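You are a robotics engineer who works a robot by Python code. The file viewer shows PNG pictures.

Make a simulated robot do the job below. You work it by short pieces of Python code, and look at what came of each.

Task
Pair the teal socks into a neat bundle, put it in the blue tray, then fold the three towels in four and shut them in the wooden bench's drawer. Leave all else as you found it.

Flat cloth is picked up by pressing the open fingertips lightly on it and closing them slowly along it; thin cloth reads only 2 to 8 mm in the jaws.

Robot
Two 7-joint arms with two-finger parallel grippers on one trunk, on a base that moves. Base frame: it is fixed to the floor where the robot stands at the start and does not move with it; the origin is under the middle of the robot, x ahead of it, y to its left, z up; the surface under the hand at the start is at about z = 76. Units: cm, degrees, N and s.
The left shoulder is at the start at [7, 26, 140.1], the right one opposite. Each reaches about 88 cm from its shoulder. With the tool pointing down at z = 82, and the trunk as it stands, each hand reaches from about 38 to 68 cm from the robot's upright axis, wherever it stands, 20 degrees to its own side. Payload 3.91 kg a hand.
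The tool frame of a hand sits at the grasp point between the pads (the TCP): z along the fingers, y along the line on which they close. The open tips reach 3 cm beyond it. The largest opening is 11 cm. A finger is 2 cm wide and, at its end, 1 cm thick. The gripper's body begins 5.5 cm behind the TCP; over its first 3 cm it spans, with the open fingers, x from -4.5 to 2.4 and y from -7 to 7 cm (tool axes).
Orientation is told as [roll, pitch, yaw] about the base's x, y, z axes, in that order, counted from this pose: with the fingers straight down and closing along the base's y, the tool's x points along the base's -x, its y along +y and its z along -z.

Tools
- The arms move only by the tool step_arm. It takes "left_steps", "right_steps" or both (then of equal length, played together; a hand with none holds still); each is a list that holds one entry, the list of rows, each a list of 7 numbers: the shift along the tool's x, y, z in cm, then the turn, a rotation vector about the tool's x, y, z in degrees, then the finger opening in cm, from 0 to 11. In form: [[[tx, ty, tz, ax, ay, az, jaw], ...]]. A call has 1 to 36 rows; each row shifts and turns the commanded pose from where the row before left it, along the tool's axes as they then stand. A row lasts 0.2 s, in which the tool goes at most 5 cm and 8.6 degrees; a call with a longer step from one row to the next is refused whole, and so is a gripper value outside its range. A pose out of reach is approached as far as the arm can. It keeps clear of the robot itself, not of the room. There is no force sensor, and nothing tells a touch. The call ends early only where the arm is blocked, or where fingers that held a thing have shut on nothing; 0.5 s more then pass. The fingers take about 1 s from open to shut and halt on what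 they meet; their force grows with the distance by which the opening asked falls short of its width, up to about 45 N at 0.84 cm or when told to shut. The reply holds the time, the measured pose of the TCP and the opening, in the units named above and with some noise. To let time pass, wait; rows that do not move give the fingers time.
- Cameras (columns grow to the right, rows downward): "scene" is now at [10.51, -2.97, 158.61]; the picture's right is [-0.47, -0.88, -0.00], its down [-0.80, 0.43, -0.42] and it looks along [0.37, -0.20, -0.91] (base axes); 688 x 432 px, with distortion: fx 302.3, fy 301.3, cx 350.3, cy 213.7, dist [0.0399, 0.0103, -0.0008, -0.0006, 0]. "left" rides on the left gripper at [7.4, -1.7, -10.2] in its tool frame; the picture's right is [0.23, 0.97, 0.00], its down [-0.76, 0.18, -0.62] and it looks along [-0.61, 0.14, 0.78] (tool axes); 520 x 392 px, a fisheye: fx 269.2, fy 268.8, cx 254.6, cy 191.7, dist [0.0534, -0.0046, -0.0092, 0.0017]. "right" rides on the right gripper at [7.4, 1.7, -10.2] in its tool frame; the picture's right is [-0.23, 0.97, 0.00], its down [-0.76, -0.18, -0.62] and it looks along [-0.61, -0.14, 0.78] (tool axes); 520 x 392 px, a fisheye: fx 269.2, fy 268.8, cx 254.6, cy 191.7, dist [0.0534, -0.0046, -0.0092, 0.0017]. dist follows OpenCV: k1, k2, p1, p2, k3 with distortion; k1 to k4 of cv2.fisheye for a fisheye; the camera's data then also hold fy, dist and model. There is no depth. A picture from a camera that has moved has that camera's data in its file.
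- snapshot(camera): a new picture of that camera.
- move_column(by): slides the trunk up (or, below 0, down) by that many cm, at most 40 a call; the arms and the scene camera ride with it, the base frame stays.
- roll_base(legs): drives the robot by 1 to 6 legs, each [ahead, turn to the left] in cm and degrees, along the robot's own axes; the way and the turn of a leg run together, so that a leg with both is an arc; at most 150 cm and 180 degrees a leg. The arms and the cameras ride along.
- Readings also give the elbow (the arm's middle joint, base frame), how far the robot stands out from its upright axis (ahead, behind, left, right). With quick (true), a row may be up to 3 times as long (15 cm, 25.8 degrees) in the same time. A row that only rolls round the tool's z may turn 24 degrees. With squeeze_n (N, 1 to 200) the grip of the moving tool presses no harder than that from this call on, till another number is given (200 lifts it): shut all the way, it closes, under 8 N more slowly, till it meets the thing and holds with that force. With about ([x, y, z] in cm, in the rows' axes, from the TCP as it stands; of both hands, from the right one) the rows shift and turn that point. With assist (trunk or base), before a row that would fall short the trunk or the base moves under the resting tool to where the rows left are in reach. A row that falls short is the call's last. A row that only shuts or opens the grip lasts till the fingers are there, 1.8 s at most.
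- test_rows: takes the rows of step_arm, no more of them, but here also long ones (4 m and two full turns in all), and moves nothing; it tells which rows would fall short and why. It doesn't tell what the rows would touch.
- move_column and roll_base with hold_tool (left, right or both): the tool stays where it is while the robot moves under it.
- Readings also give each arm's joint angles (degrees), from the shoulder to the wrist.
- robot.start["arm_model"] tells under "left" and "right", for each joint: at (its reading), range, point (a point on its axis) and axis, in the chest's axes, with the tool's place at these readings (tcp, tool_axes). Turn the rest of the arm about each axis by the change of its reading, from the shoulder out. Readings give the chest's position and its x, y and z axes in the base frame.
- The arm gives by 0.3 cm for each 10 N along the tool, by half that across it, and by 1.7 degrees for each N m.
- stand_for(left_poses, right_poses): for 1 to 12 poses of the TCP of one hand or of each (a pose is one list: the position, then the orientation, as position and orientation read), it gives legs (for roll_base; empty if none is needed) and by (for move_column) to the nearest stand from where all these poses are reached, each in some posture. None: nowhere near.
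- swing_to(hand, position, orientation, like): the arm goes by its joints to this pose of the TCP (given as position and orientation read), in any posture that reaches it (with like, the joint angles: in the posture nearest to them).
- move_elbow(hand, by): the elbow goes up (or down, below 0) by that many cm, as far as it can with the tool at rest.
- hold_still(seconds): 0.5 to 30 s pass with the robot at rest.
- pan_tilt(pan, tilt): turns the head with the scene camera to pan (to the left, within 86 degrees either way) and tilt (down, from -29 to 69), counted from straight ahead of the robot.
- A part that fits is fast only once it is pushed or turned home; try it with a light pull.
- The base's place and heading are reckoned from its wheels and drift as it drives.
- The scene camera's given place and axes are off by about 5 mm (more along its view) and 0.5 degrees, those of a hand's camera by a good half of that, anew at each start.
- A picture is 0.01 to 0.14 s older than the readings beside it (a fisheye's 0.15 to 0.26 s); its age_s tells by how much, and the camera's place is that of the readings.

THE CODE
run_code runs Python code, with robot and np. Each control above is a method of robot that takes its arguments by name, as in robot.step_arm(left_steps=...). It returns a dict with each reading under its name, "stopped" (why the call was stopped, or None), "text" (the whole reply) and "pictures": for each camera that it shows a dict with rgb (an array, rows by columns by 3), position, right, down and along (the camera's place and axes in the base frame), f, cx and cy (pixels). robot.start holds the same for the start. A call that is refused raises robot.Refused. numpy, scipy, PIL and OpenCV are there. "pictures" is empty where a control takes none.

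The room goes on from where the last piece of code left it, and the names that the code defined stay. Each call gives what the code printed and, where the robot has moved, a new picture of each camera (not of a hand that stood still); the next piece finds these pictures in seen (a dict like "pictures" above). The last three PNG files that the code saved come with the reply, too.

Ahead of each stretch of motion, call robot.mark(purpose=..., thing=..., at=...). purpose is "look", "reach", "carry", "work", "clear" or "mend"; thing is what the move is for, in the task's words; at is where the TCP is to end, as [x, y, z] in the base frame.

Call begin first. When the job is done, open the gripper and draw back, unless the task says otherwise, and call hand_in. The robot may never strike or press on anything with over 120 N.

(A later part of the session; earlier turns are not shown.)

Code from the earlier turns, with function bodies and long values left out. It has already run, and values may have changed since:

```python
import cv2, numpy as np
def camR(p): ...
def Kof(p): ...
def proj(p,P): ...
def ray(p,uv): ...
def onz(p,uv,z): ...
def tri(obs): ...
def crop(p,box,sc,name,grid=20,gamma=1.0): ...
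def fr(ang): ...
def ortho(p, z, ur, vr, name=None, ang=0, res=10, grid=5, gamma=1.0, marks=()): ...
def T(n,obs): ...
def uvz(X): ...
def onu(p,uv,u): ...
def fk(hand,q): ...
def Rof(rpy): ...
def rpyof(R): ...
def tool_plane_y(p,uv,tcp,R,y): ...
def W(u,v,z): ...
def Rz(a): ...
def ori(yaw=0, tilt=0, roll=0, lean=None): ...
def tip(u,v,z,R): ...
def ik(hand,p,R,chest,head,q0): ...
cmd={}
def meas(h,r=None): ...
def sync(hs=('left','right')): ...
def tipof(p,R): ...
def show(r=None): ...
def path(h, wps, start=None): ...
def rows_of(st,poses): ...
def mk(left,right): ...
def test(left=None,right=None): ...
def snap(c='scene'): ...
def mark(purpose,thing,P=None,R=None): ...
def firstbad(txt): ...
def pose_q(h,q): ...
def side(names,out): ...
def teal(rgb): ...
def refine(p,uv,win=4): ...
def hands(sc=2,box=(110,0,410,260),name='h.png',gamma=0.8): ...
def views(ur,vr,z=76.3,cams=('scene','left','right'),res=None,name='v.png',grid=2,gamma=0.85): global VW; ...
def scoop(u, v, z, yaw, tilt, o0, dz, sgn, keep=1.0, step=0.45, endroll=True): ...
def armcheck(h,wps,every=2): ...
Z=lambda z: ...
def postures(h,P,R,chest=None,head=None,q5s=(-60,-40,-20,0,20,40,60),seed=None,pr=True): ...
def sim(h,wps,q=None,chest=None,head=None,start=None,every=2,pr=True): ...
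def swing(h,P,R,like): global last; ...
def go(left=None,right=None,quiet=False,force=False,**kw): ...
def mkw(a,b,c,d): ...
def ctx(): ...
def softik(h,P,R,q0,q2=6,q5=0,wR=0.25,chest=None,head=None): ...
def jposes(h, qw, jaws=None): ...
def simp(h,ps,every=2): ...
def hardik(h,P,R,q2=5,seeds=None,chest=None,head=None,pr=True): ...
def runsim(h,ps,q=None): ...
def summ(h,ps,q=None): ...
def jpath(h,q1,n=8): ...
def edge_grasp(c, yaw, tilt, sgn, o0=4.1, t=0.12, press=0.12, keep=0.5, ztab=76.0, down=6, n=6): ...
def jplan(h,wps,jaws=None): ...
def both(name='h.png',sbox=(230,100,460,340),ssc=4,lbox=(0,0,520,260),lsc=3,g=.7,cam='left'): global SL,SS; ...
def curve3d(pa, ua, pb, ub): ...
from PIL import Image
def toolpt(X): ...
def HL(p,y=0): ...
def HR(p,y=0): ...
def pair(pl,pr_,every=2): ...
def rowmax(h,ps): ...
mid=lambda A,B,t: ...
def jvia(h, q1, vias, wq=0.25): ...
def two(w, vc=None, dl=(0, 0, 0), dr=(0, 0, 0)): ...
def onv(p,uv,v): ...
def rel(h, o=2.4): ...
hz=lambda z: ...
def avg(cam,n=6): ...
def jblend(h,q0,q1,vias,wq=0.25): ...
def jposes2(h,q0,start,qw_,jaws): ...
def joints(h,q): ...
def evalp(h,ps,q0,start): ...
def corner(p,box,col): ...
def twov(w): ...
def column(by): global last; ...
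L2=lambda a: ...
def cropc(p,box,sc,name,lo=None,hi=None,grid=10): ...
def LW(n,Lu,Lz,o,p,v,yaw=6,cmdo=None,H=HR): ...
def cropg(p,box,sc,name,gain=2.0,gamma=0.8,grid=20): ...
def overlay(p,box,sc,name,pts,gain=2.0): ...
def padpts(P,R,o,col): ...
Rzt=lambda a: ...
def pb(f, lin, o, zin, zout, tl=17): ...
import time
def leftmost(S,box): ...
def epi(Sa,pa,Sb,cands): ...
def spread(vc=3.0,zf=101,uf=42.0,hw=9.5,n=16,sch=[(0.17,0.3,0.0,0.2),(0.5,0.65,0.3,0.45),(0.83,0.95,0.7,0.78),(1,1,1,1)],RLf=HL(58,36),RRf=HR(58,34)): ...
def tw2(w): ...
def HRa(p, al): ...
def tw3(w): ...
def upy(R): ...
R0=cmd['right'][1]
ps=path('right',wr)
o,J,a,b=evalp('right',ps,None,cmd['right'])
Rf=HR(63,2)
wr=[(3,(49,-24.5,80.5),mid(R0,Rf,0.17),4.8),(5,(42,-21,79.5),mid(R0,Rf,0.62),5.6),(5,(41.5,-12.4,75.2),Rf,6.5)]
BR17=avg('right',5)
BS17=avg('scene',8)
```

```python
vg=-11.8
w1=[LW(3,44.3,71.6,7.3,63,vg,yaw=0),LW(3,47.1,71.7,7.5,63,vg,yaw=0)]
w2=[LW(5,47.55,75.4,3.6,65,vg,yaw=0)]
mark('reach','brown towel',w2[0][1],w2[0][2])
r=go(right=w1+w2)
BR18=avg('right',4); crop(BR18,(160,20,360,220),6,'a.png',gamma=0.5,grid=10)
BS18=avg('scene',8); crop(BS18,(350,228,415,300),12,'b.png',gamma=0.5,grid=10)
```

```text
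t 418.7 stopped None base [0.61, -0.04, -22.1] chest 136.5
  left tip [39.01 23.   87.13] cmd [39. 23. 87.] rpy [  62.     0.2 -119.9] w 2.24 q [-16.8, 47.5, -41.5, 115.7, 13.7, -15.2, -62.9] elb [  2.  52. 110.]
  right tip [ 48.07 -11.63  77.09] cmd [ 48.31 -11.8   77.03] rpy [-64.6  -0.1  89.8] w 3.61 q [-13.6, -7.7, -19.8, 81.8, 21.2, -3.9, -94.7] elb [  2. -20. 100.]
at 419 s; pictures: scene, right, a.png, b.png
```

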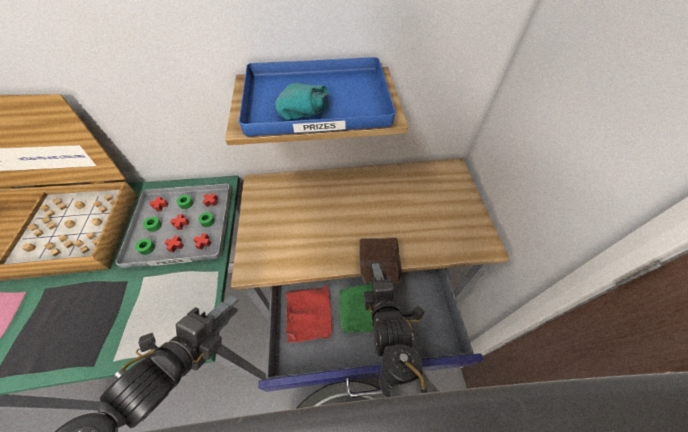

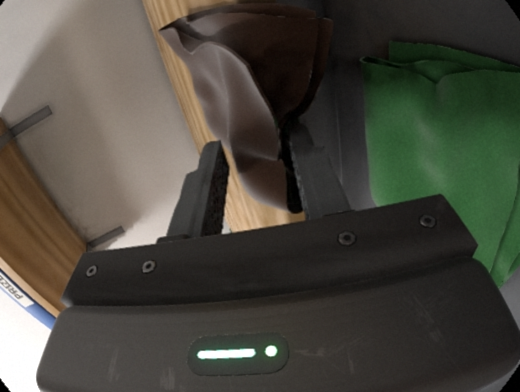

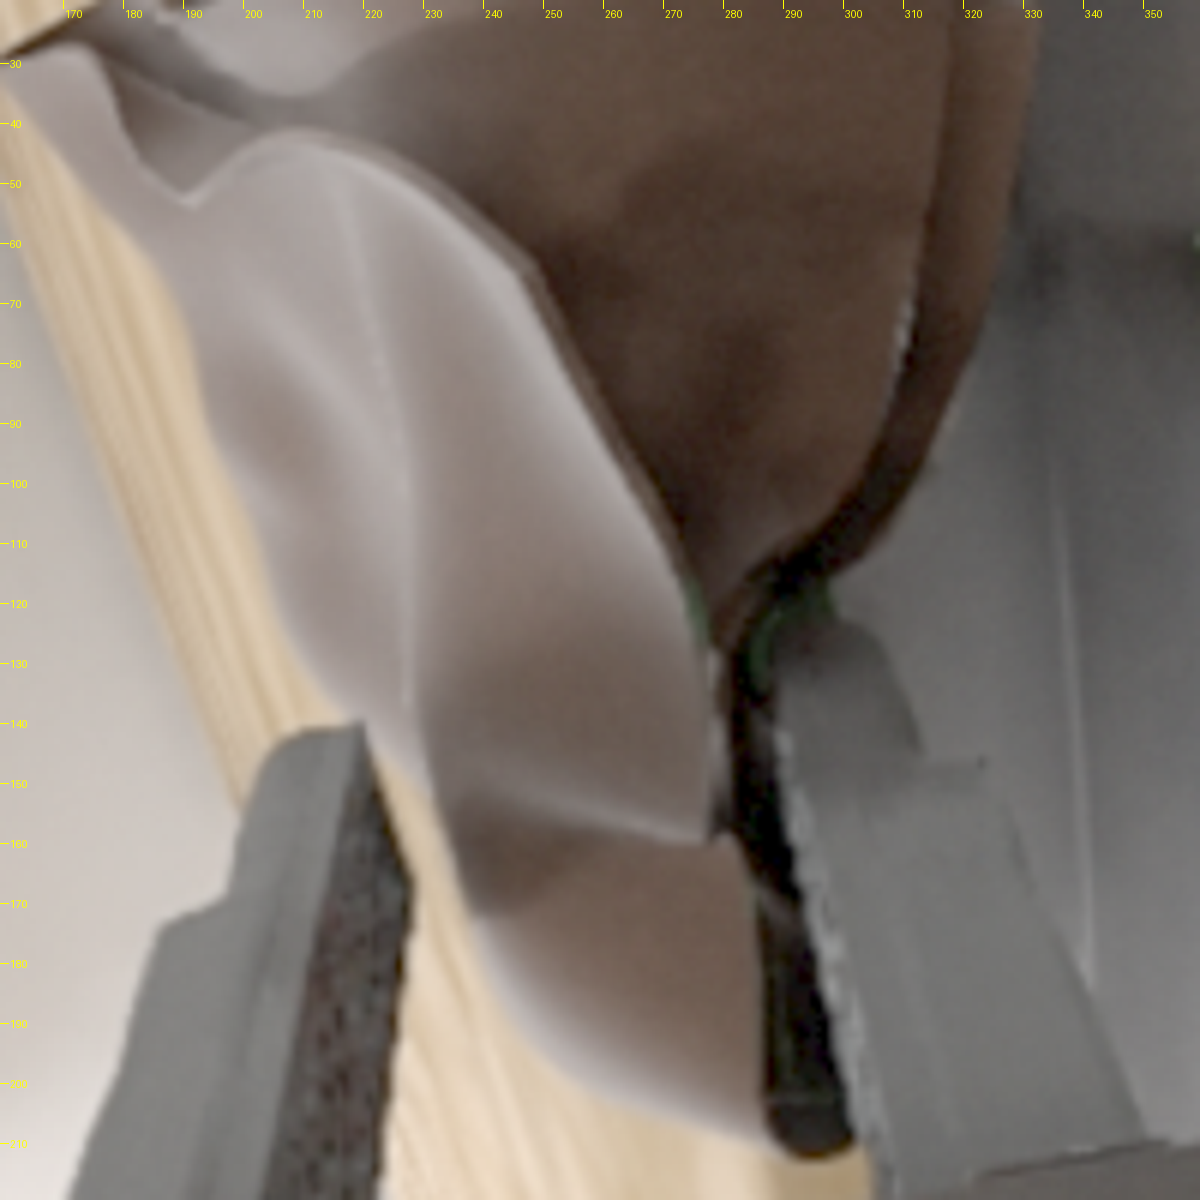

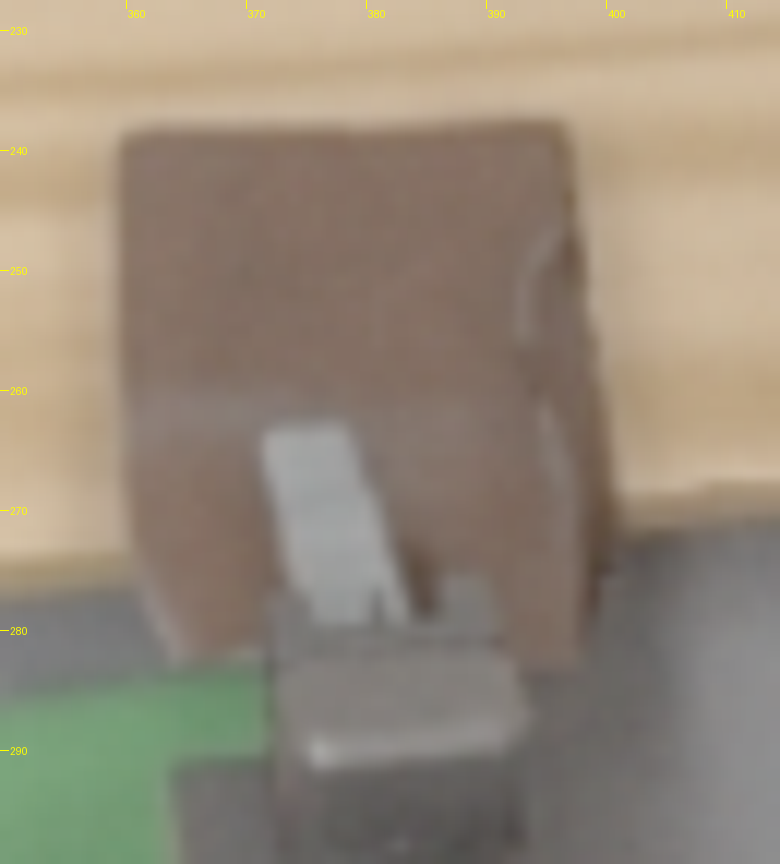

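```python
w=[LW(3,46.5,75.9,3.0,66,vg,yaw=0),LW(3,46.3,76.0,0.8,66,vg,yaw=0,cmdo=0.0),(1,None,None,0.0)]
r=go(right=w)
BR19=avg('right',4); crop(BR19,(140,0,360,220),5,'a.png',gamma=0.5,grid=10)
BS19=avg('scene',8); crop(BS19,(350,228,415,300),12,'b.png',gamma=0.5,grid=10)
```

```text
t 420.3 stopped None base [0.61, -0.04, -22.1] chest 136.5
  left tip [39.01 23.01 87.13] cmd [39. 23. 87.] rpy [  62.     0.2 -119.9] w 2.24 q [-16.8, 47.5, -41.5, 115.7, 13.7, -15.2, -62.9] elb [  2.  52. 110.]
  right tip [ 46.28 -11.59  76.46] cmd [ 46.46 -11.8   76.37] rpy [-65.9   0.1  89.8] w 0.31 q [-15.5, -7.4, -20.4, 80.9, 21.5, 0.0, -94.1] elb [  0. -20. 100.]
at 420 s; pictures: scene, right, a.png, b.png
```

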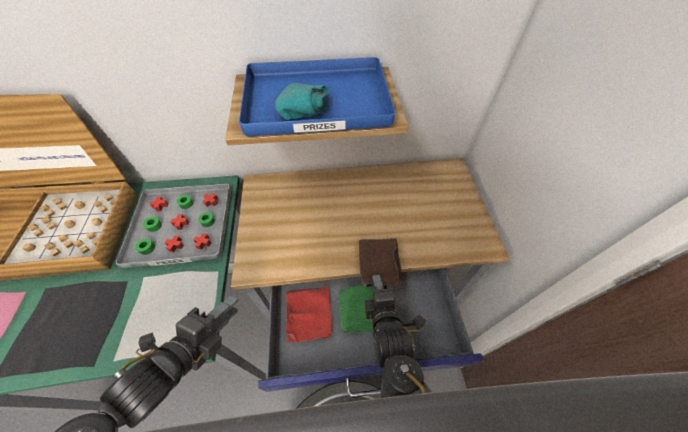

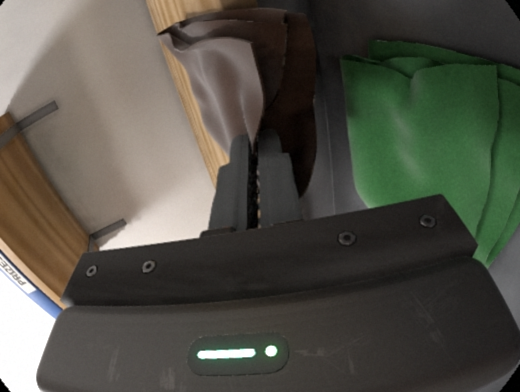

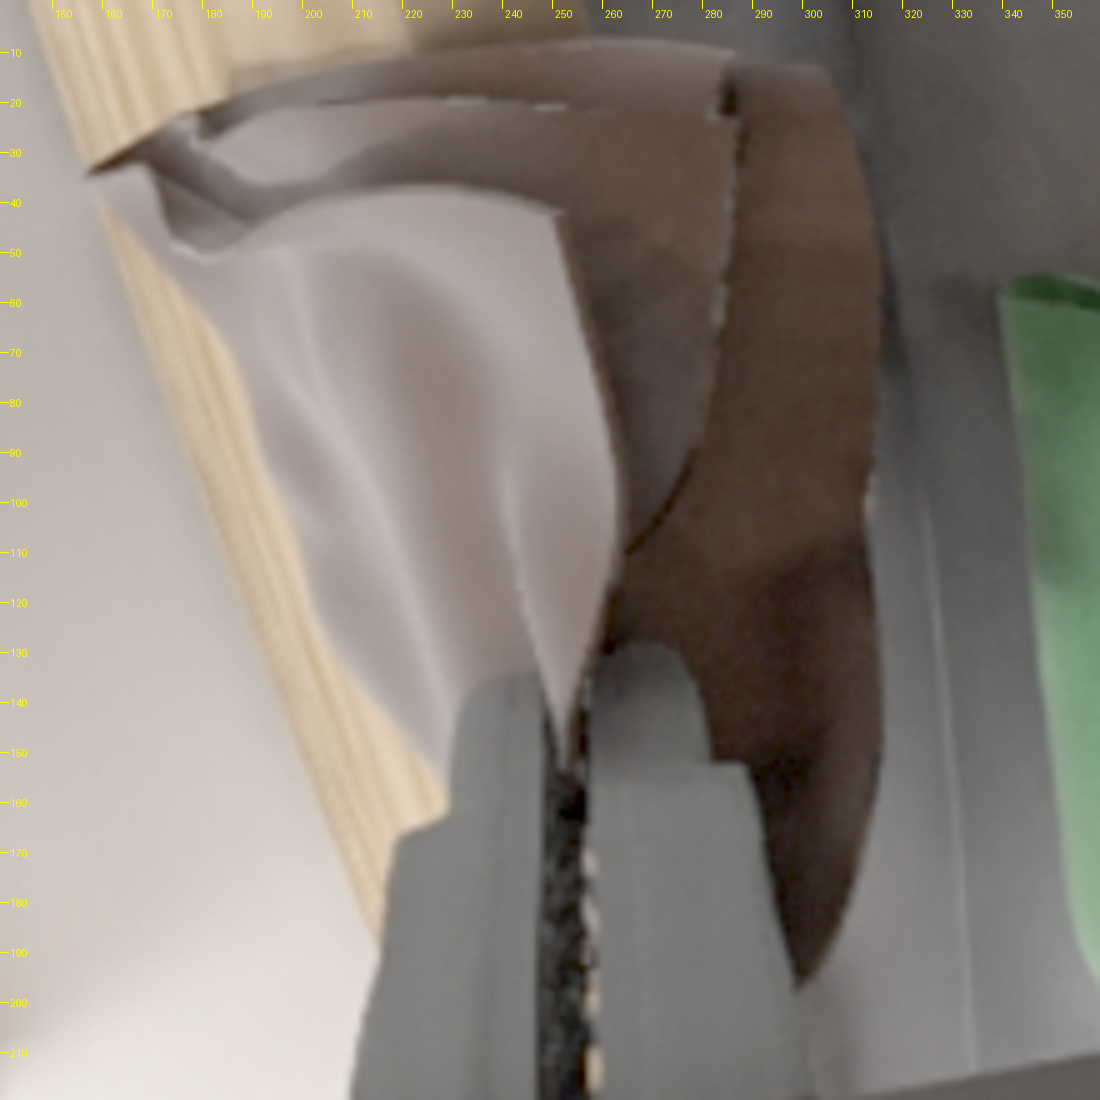

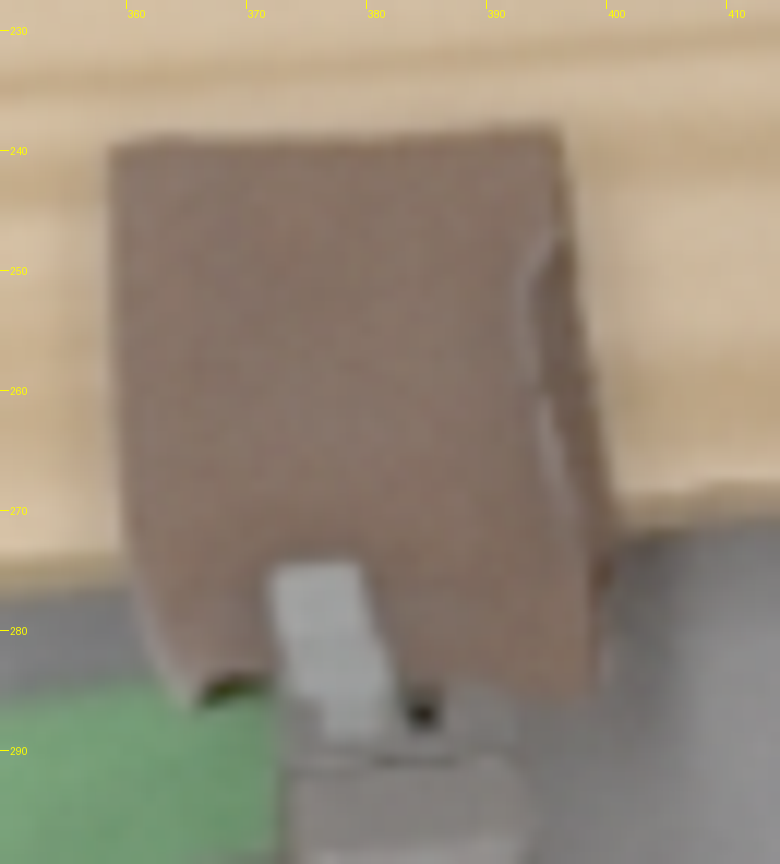

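```python
for u in (45.5,46,46.5,47,47.5): print(u,np.round(uvz(onu(BR19,[(304,13),(315,55),(313,105),(316,140),(299,196)],u)),1).tolist())
X=T('B',[(BR17,(245,27)),(BR19,(304,13))]); print(uvz(X))
BL19=avg('left',6); Image.fromarray(BL19['rgb']).resize((1040,784)).save('a.png')
```

```text
45.5 [[45.5, -18.2, 72.4], [45.5, -16.0, 72.2], [45.5, -13.3, 72.8], [45.5, -11.1, 72.9], [45.5, -7.7, 74.6]]
46 [[46.0, -18.2, 72.1], [46.0, -15.8, 71.8], [46.0, -13.1, 72.4], [46.0, -10.8, 72.5], [46.0, -7.2, 74.3]]
46.5 [[46.5, -18.2, 71.8], [46.5, -15.7, 71.5], [46.5, -12.8, 72.1], [46.5, -10.4, 72.2], [46.5, -6.7, 74.1]]
47 [[47.0, -18.1, 71.4], [47.0, -15.6, 71.2], [47.0, -12.6, 71.8], [47.0, -10.1, 71.9], [47.0, -6.3, 73.9]]
47.5 [[47.5, -18.1, 71.1], [47.5, -15.5, 70.8], [47.5, -12.4, 71.5], [47.5, -9.8, 71.6], [47.5, -5.8, 73.6]]
B [ 36.1  -34.21  71.92] uv 46.28 -18.2 [0.04, 0.04]
[ 46.28 -18.2   71.92]
at 420 s; pictures: a.png
```

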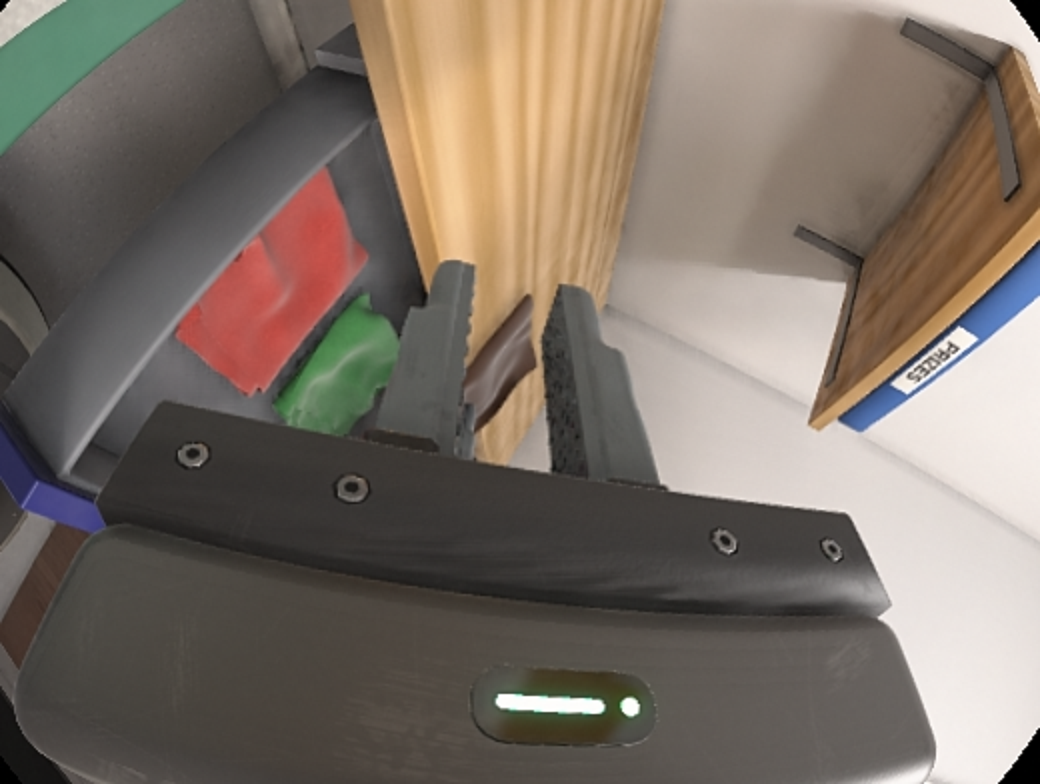

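```python
w=[LW(2,46.7,77.0,0.8,68,vg,yaw=0,cmdo=0.0),LW(4,49.0,77.1,0.8,70,vg,yaw=0,cmdo=0.0)]
mark('mend','brown towel',w[-1][1],w[-1][2])
r=go(right=w)
BR20=avg('right',4); crop(BR20,(140,0,360,220),5,'a.png',gamma=0.5,grid=10)
BS20=avg('scene',8); crop(BS20,(350,222,415,300),12,'b.png',gamma=0.5,grid=10)
```

```text
t 421.9 stopped None base [0.61, -0.04, -22.1] chest 136.49
  left tip [39.03 22.99 87.12] cmd [39. 23. 87.] rpy [  62.     0.2 -119.9] w 2.24 q [-16.8, 47.5, -41.5, 115.7, 13.7, -15.2, -62.9] elb [  2.  52. 110.]
  right tip [ 48.92 -11.59  77.54] cmd [ 49.14 -11.8   77.48] rpy [-69.7   0.   89.8] w 0.31 q [-12.4, -7.5, -20.1, 78.1, 21.3, 3.3, -93.1] elb [  2. -20.  99.]
at 422 s; pictures: scene, right, a.png, b.png
```

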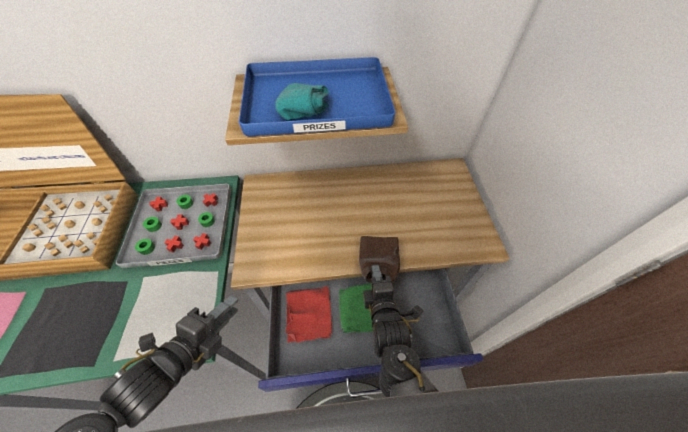

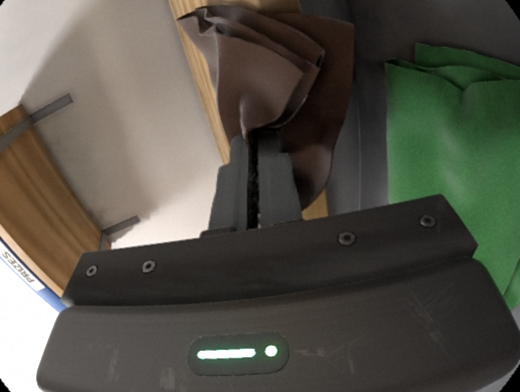

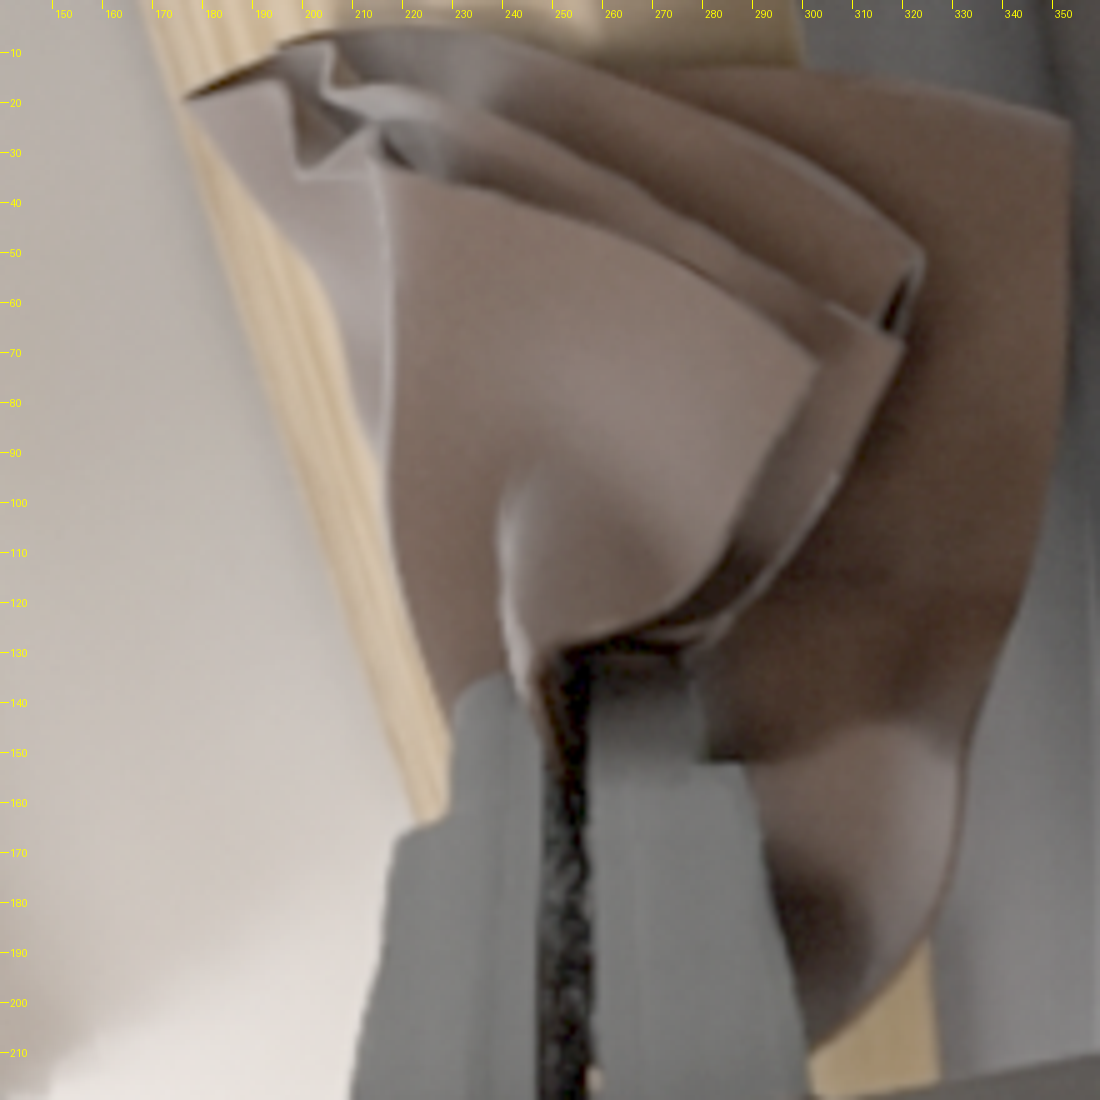

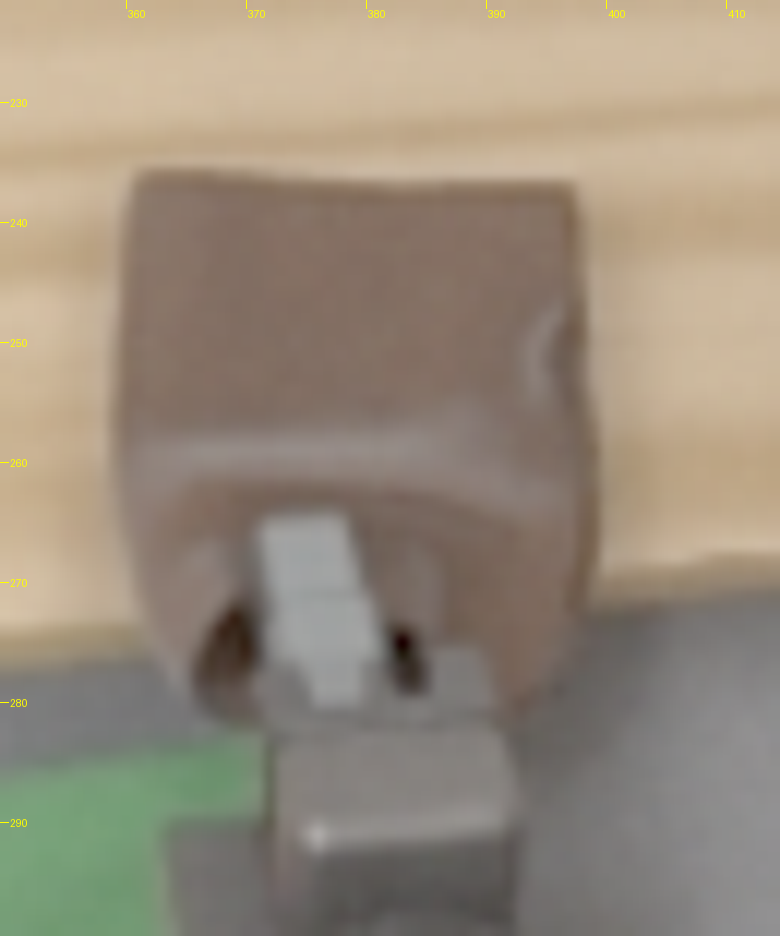

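```python
w=[LW(3,47.1,76.5,0.8,67,vg,yaw=0,cmdo=0.0),LW(3,45.9,74.4,4.6,66,vg,yaw=0),LW(4,45.4,71.0,8.4,65,vg,yaw=0),LW(3,48.7,70.8,9,65,vg,yaw=0)]
mark('mend','brown towel',w[-1][1],w[-1][2])
r=go(right=w)
BR21=avg('right',4); crop(BR21,(160,20,400,240),5,'a.png',gamma=0.5,grid=10)
BS21=avg('scene',8); crop(BS21,(350,222,415,300),12,'b.png',gamma=0.5,grid=10)
```

```text
t 425.6 stopped None base [0.61, -0.04, -22.1] chest 136.5
  left tip [39.01 23.   87.13] cmd [39. 23. 87.] rpy [  62.     0.2 -119.9] w 2.24 q [-16.8, 47.5, -41.5, 115.7, 13.7, -15.2, -62.9] elb [  2.  52. 110.]
  right tip [ 50.38 -11.59  74.95] cmd [ 50.6  -11.8   74.88] rpy [-64.9  -0.4  89.7] w 9.1 q [-8.7, -7.9, -19.1, 73.0, 20.6, -0.4, -91.7] elb [  5. -20.  99.]
at 426 s; pictures: scene, right, a.png, b.png
```

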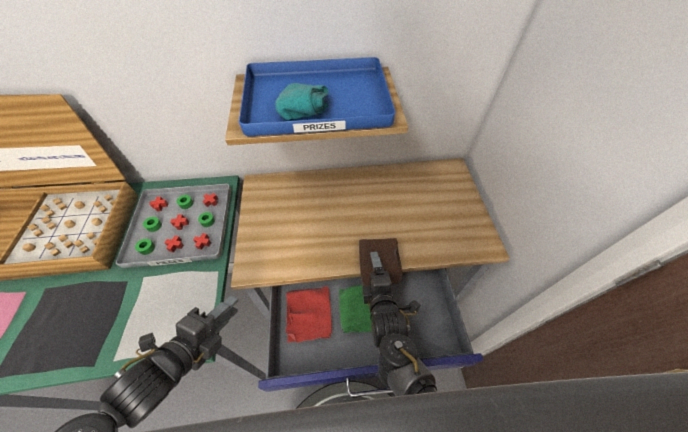

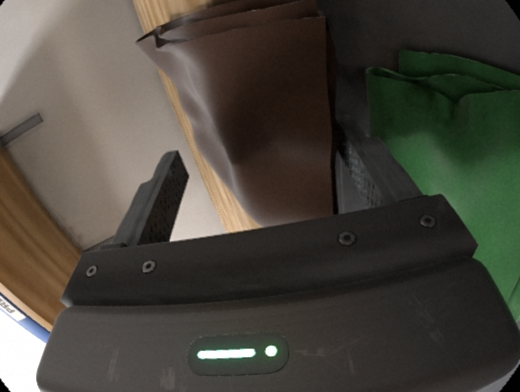

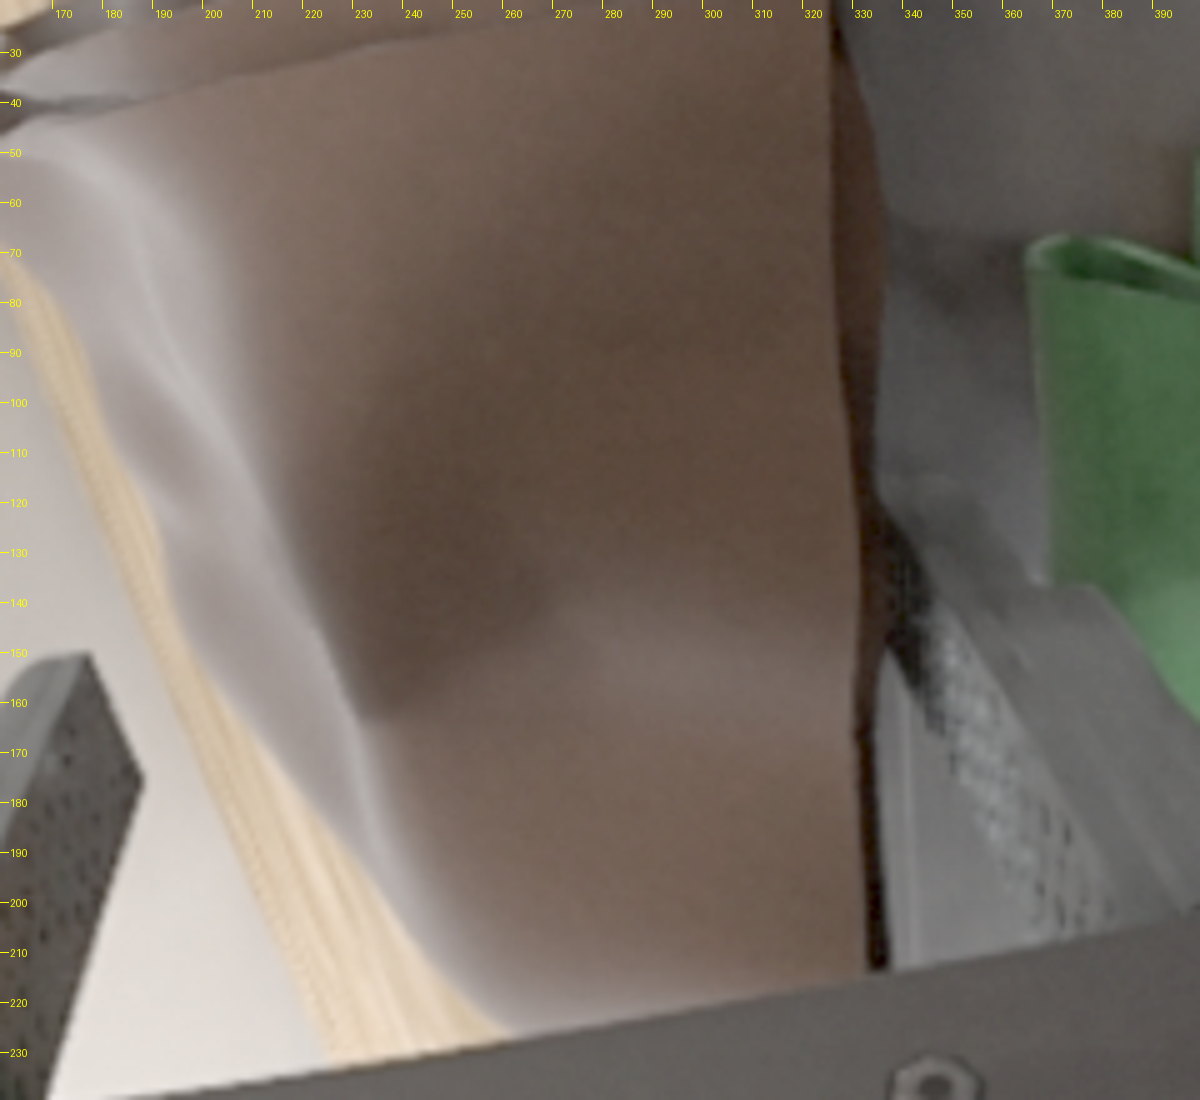

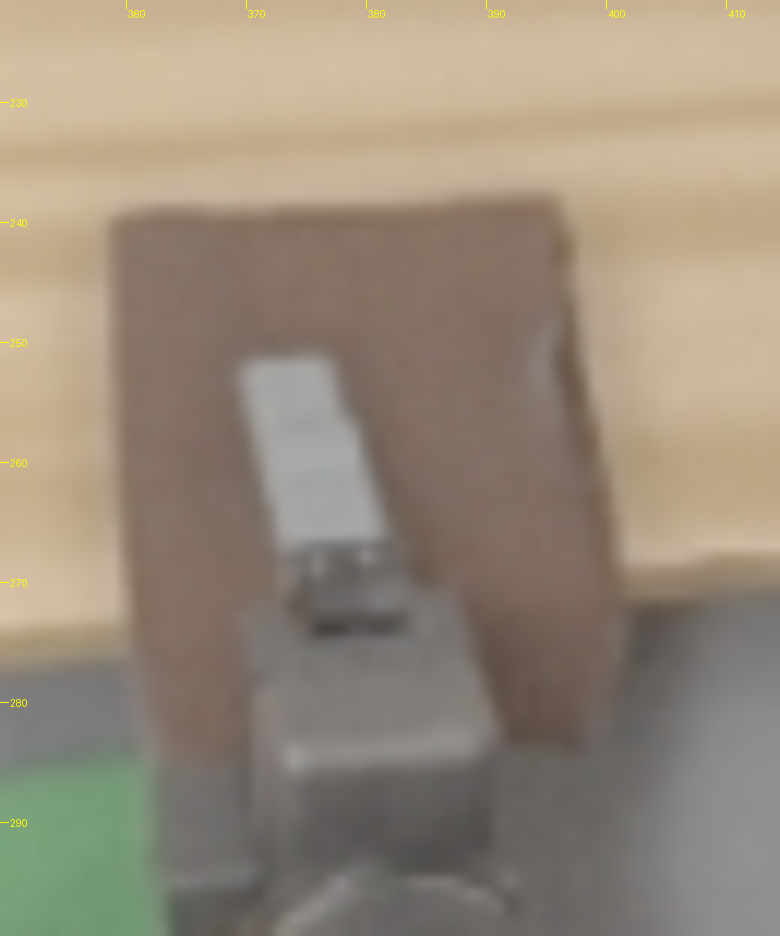

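```python
for u in (45,45.5,46,46.5,47,47.5): print(u,np.round(uvz(onu(BR21,[(334,115),(337,140),(335,165),(331,140),(331,165)],u)),1).tolist())
p,R=meas('right')
for s in (0,1,2,3,4):
    X=p+R@np.array([0,4.55,3-s]); print(s,uvz(X).round(2),proj(BR21,np.array([X+R[:,0],X-R[:,0]])).round(0).tolist())
```

```text
45 [[45.0, -14.7, 73.3], [45.0, -13.7, 73.3], [45.0, -12.6, 73.5], [45.0, -13.8, 73.6], [45.0, -12.7, 73.7]]
45.5 [[45.5, -14.5, 73.0], [45.5, -13.3, 72.9], [45.5, -12.2, 73.1], [45.5, -13.4, 73.2], [45.5, -12.3, 73.3]]
46 [[46.0, -14.2, 72.6], [46.0, -13.0, 72.5], [46.0, -11.7, 72.8], [46.0, -13.1, 72.9], [46.0, -11.8, 73.0]]
46.5 [[46.5, -13.9, 72.2], [46.5, -12.6, 72.2], [46.5, -11.3, 72.4], [46.5, -12.7, 72.5], [46.5, -11.4, 72.6]]
47 [[47.0, -13.6, 71.8], [47.0, -12.2, 71.8], [47.0, -10.9, 72.0], [47.0, -12.4, 72.1], [47.0, -11.0, 72.3]]
47.5 [[47.5, -13.3, 71.4], [47.5, -11.9, 71.4], [47.5, -10.4, 71.6], [47.5, -12.0, 71.8], [47.5, -10.6, 71.9]]
0 [ 48.45 -11.56  70.83] [[333.0, 119.0], [335.0, 151.0]]
1 [ 47.54 -11.55  71.25] [[338.0, 127.0], [340.0, 160.0]]
2 [ 46.64 -11.55  71.68] [[343.0, 136.0], [345.0, 170.0]]
3 [ 45.73 -11.55  72.1 ] [[349.0, 146.0], [350.0, 182.0]]
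4 [ 44.83 -11.55  72.52] [[356.0, 158.0], [356.0, 195.0]]
at 426 s; pictures: none, as the robot has not moved
```

```python
w=[LW(2,48.5,72.0,7.9,65,vg,yaw=0),LW(2,47.85,73.0,6.8,65,vg,yaw=0),LW(2,47.6,74.4,5.3,66,vg,yaw=0),LW(2,47.5,75.8,3.6,67,vg,yaw=0)]
w2=[LW(3,47.5,76.0,0.8,68,vg,yaw=0,cmdo=0.0),(1,None,None,0.0)]
mark('mend','brown towel',w2[0][1],w2[0][2])
r=go(right=w)
BR22=avg('right',3); crop(BR22,(160,20,380,240),5,'a.png',gamma=0.5,grid=10)
```

```text
t 427.6 stopped None base [0.61, -0.04, -22.1] chest 136.49
  left tip [39.03 22.99 87.13] cmd [39. 23. 87.] rpy [  62.     0.2 -119.9] w 2.24 q [-16.8, 47.5, -41.5, 115.7, 13.7, -15.2, -62.9] elb [  2.  52. 110.]
  right tip [ 47.93 -11.63  77.6 ] cmd [ 48.2  -11.8   77.46] rpy [-66.8  -0.1  89.8] w 3.61 q [-13.9, -7.0, -20.9, 81.6, 21.9, -1.5, -93.7] elb [  1. -20. 100.]
at 428 s; pictures: scene, right, a.png
```

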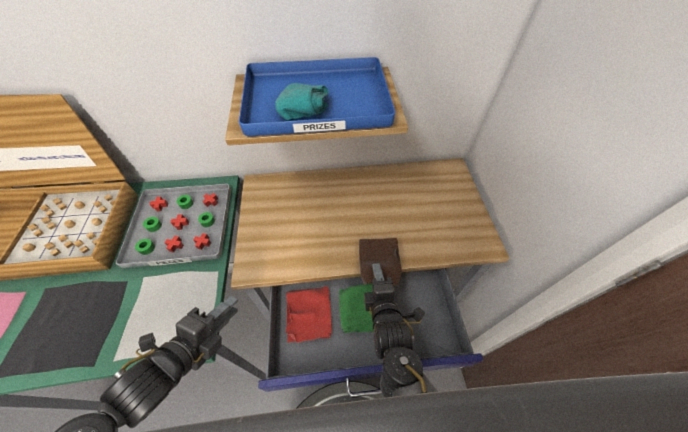

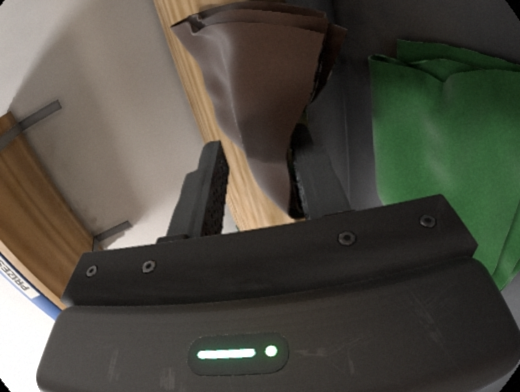

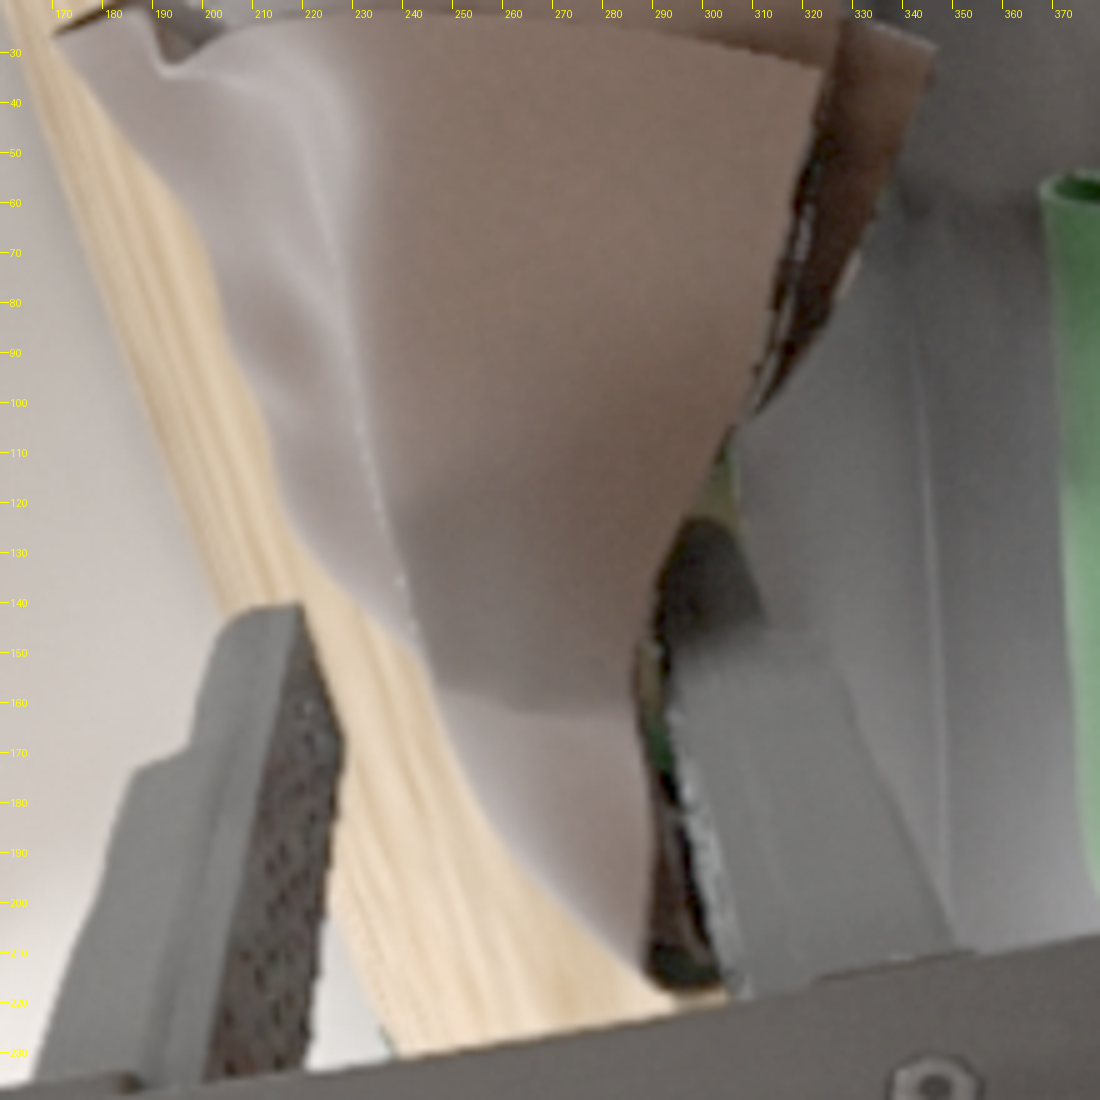

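```python
r=go(right=w2)
BR23=avg('right',3); crop(BR23,(150,0,370,220),5,'a.png',gamma=0.5,grid=10)
BS23=avg('scene',8); crop(BS23,(330,222,470,370),7,'b.png',gamma=0.6,grid=10)
```

```text
t 428.5 stopped None base [0.61, -0.04, -22.1] chest 136.5
  left tip [39.   23.01 87.15] cmd [39. 23. 87.] rpy [  62.1    0.2 -119.9] w 2.24 q [-16.8, 47.5, -41.5, 115.7, 13.7, -15.2, -62.9] elb [  2.  52. 110.]
  right tip [ 47.49 -11.55  76.66] cmd [ 47.65 -11.8   76.37] rpy [-68.    0.   89.8] w 0.42 q [-13.7, -7.1, -20.9, 78.4, 21.9, 2.5, -92.7] elb [  2. -20. 100.]
at 429 s; pictures: scene, right, a.png, b.png
```

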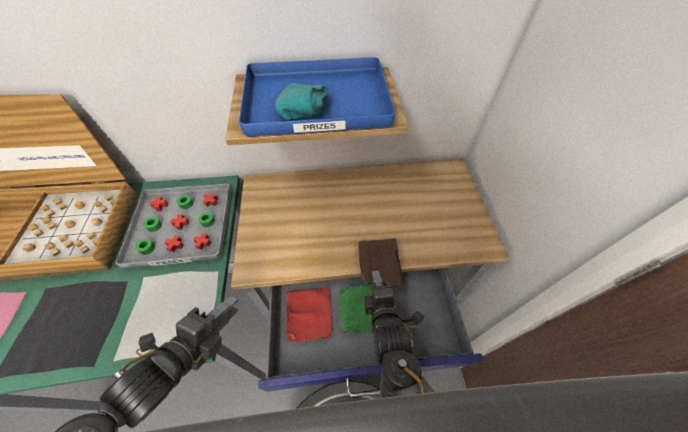

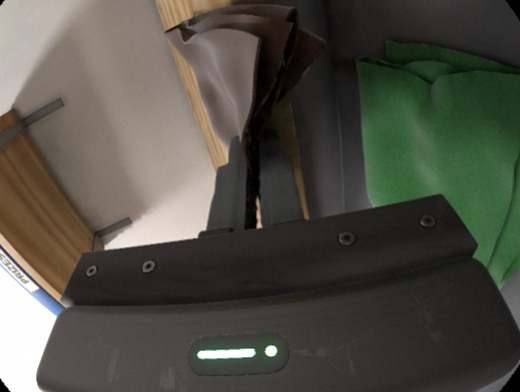

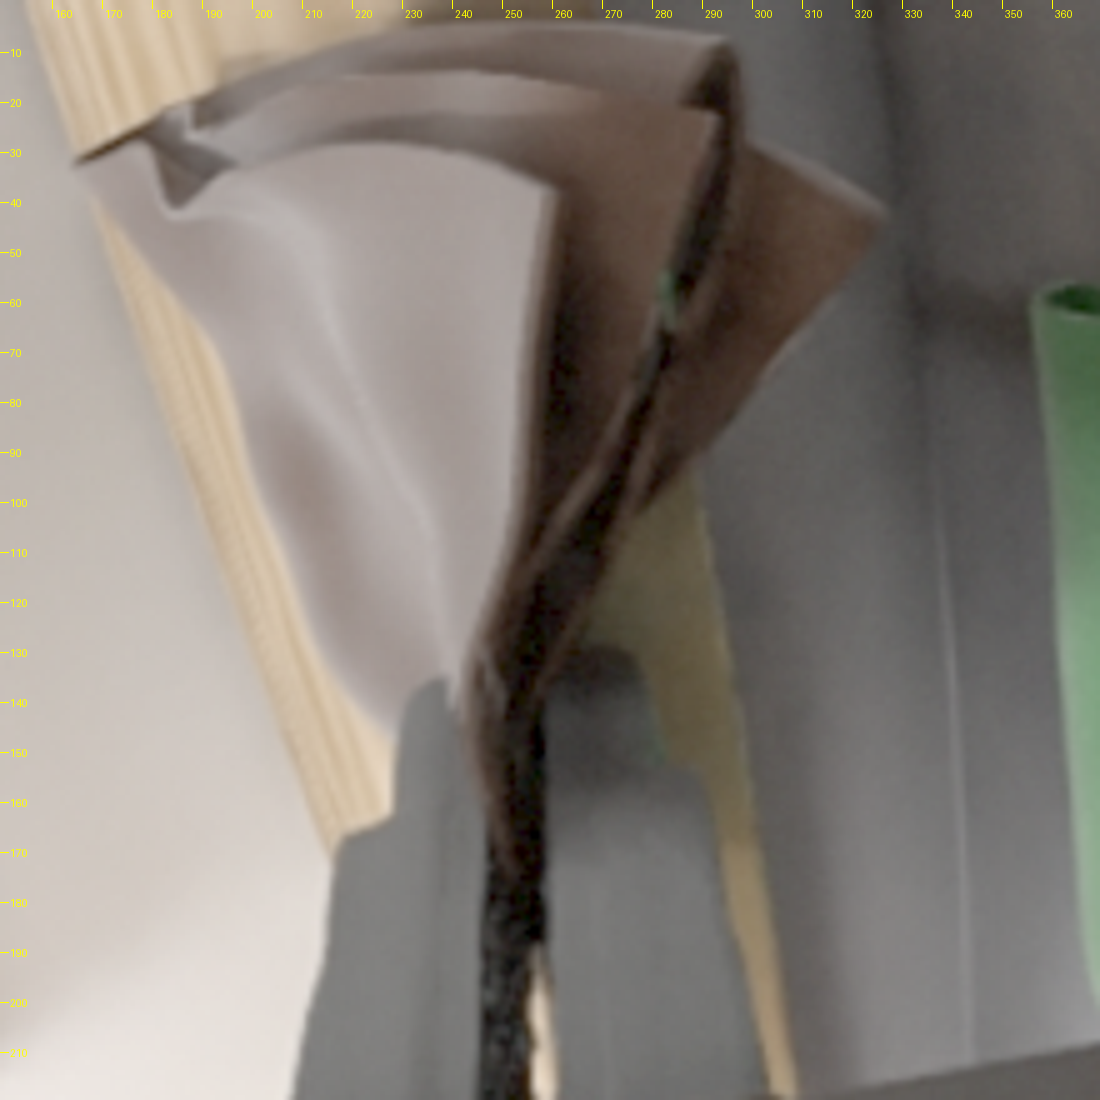

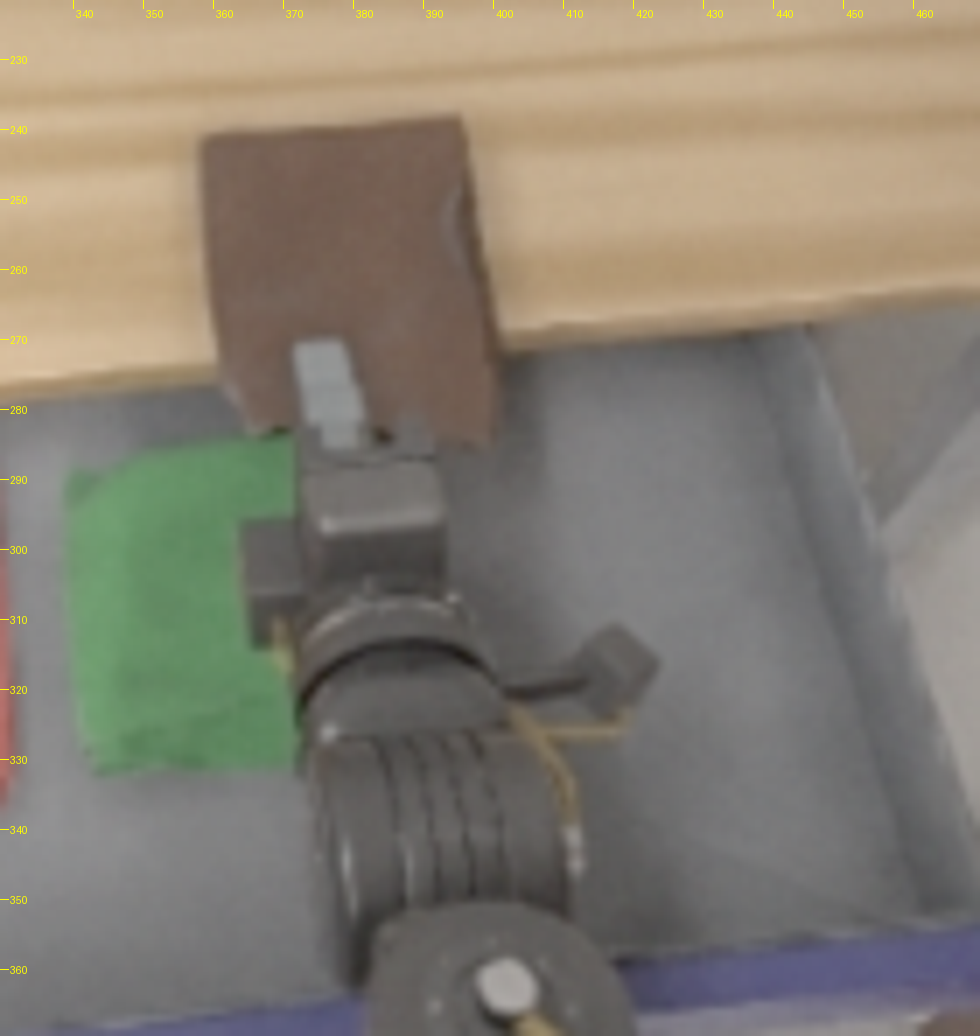

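```python
vd=-22.8
w=[(3,(45.6,-14,80.2),HR(63,0),0),(4,(44.8,vd-0.6,81.0),HR(58,0),0),(3,(44.3,vd,75),HR(51,0),0),(4,(41.6,vd,69.8),HR(40,0),0),(4,(38.7,vd,67.2),HR(26,0),0)]
ps=path('right',w); o,J,a,b=evalp('right',ps,None,cmd['right']); print(a,b,o[-1,:8].round(0),J[:,3,1].min(),J[-1,3:6].round(0))
mark('carry','brown towel',w[-1][1],w[-1][2])
r=go(right=w)
time.sleep(0.5)
BR24=avg('right',3); crop(BR24,(100,0,400,240),4,'a.png',gamma=0.5,grid=20)
BS24=avg('scene',8); crop(BS24,(330,250,470,370),7,'b.png',gamma=0.6,grid=10)
```

```text
3.182404995197328 4.059999993983936 [-14.   4. -12.  88.   7. -47. -83.   0.] -29.51015319867765 [[  1. -28.  99.]
 [ 22. -23.  89.]
 [ 29. -23.  87.]]
t 432.7 stopped None base [0.61, -0.04, -22.1] chest 136.55
  left tip [39.01 23.01 87.13] cmd [39. 23. 87.] rpy [  62.     0.2 -119.9] w 2.24 q [-16.8, 47.4, -41.5, 115.6, 13.7, -15.1, -62.9] elb [  2.  52. 110.]
  right tip [ 38.41 -22.53  67.28] cmd [ 38.7 -22.8  67.2] rpy [-25.7  -0.1  89.9] w 0.42 q [-14.9, 3.9, -12.5, 88.0, 7.7, -47.3, -83.4] elb [  1. -28.  99.]
at 433 s; pictures: scene, right, a.png, b.png
```

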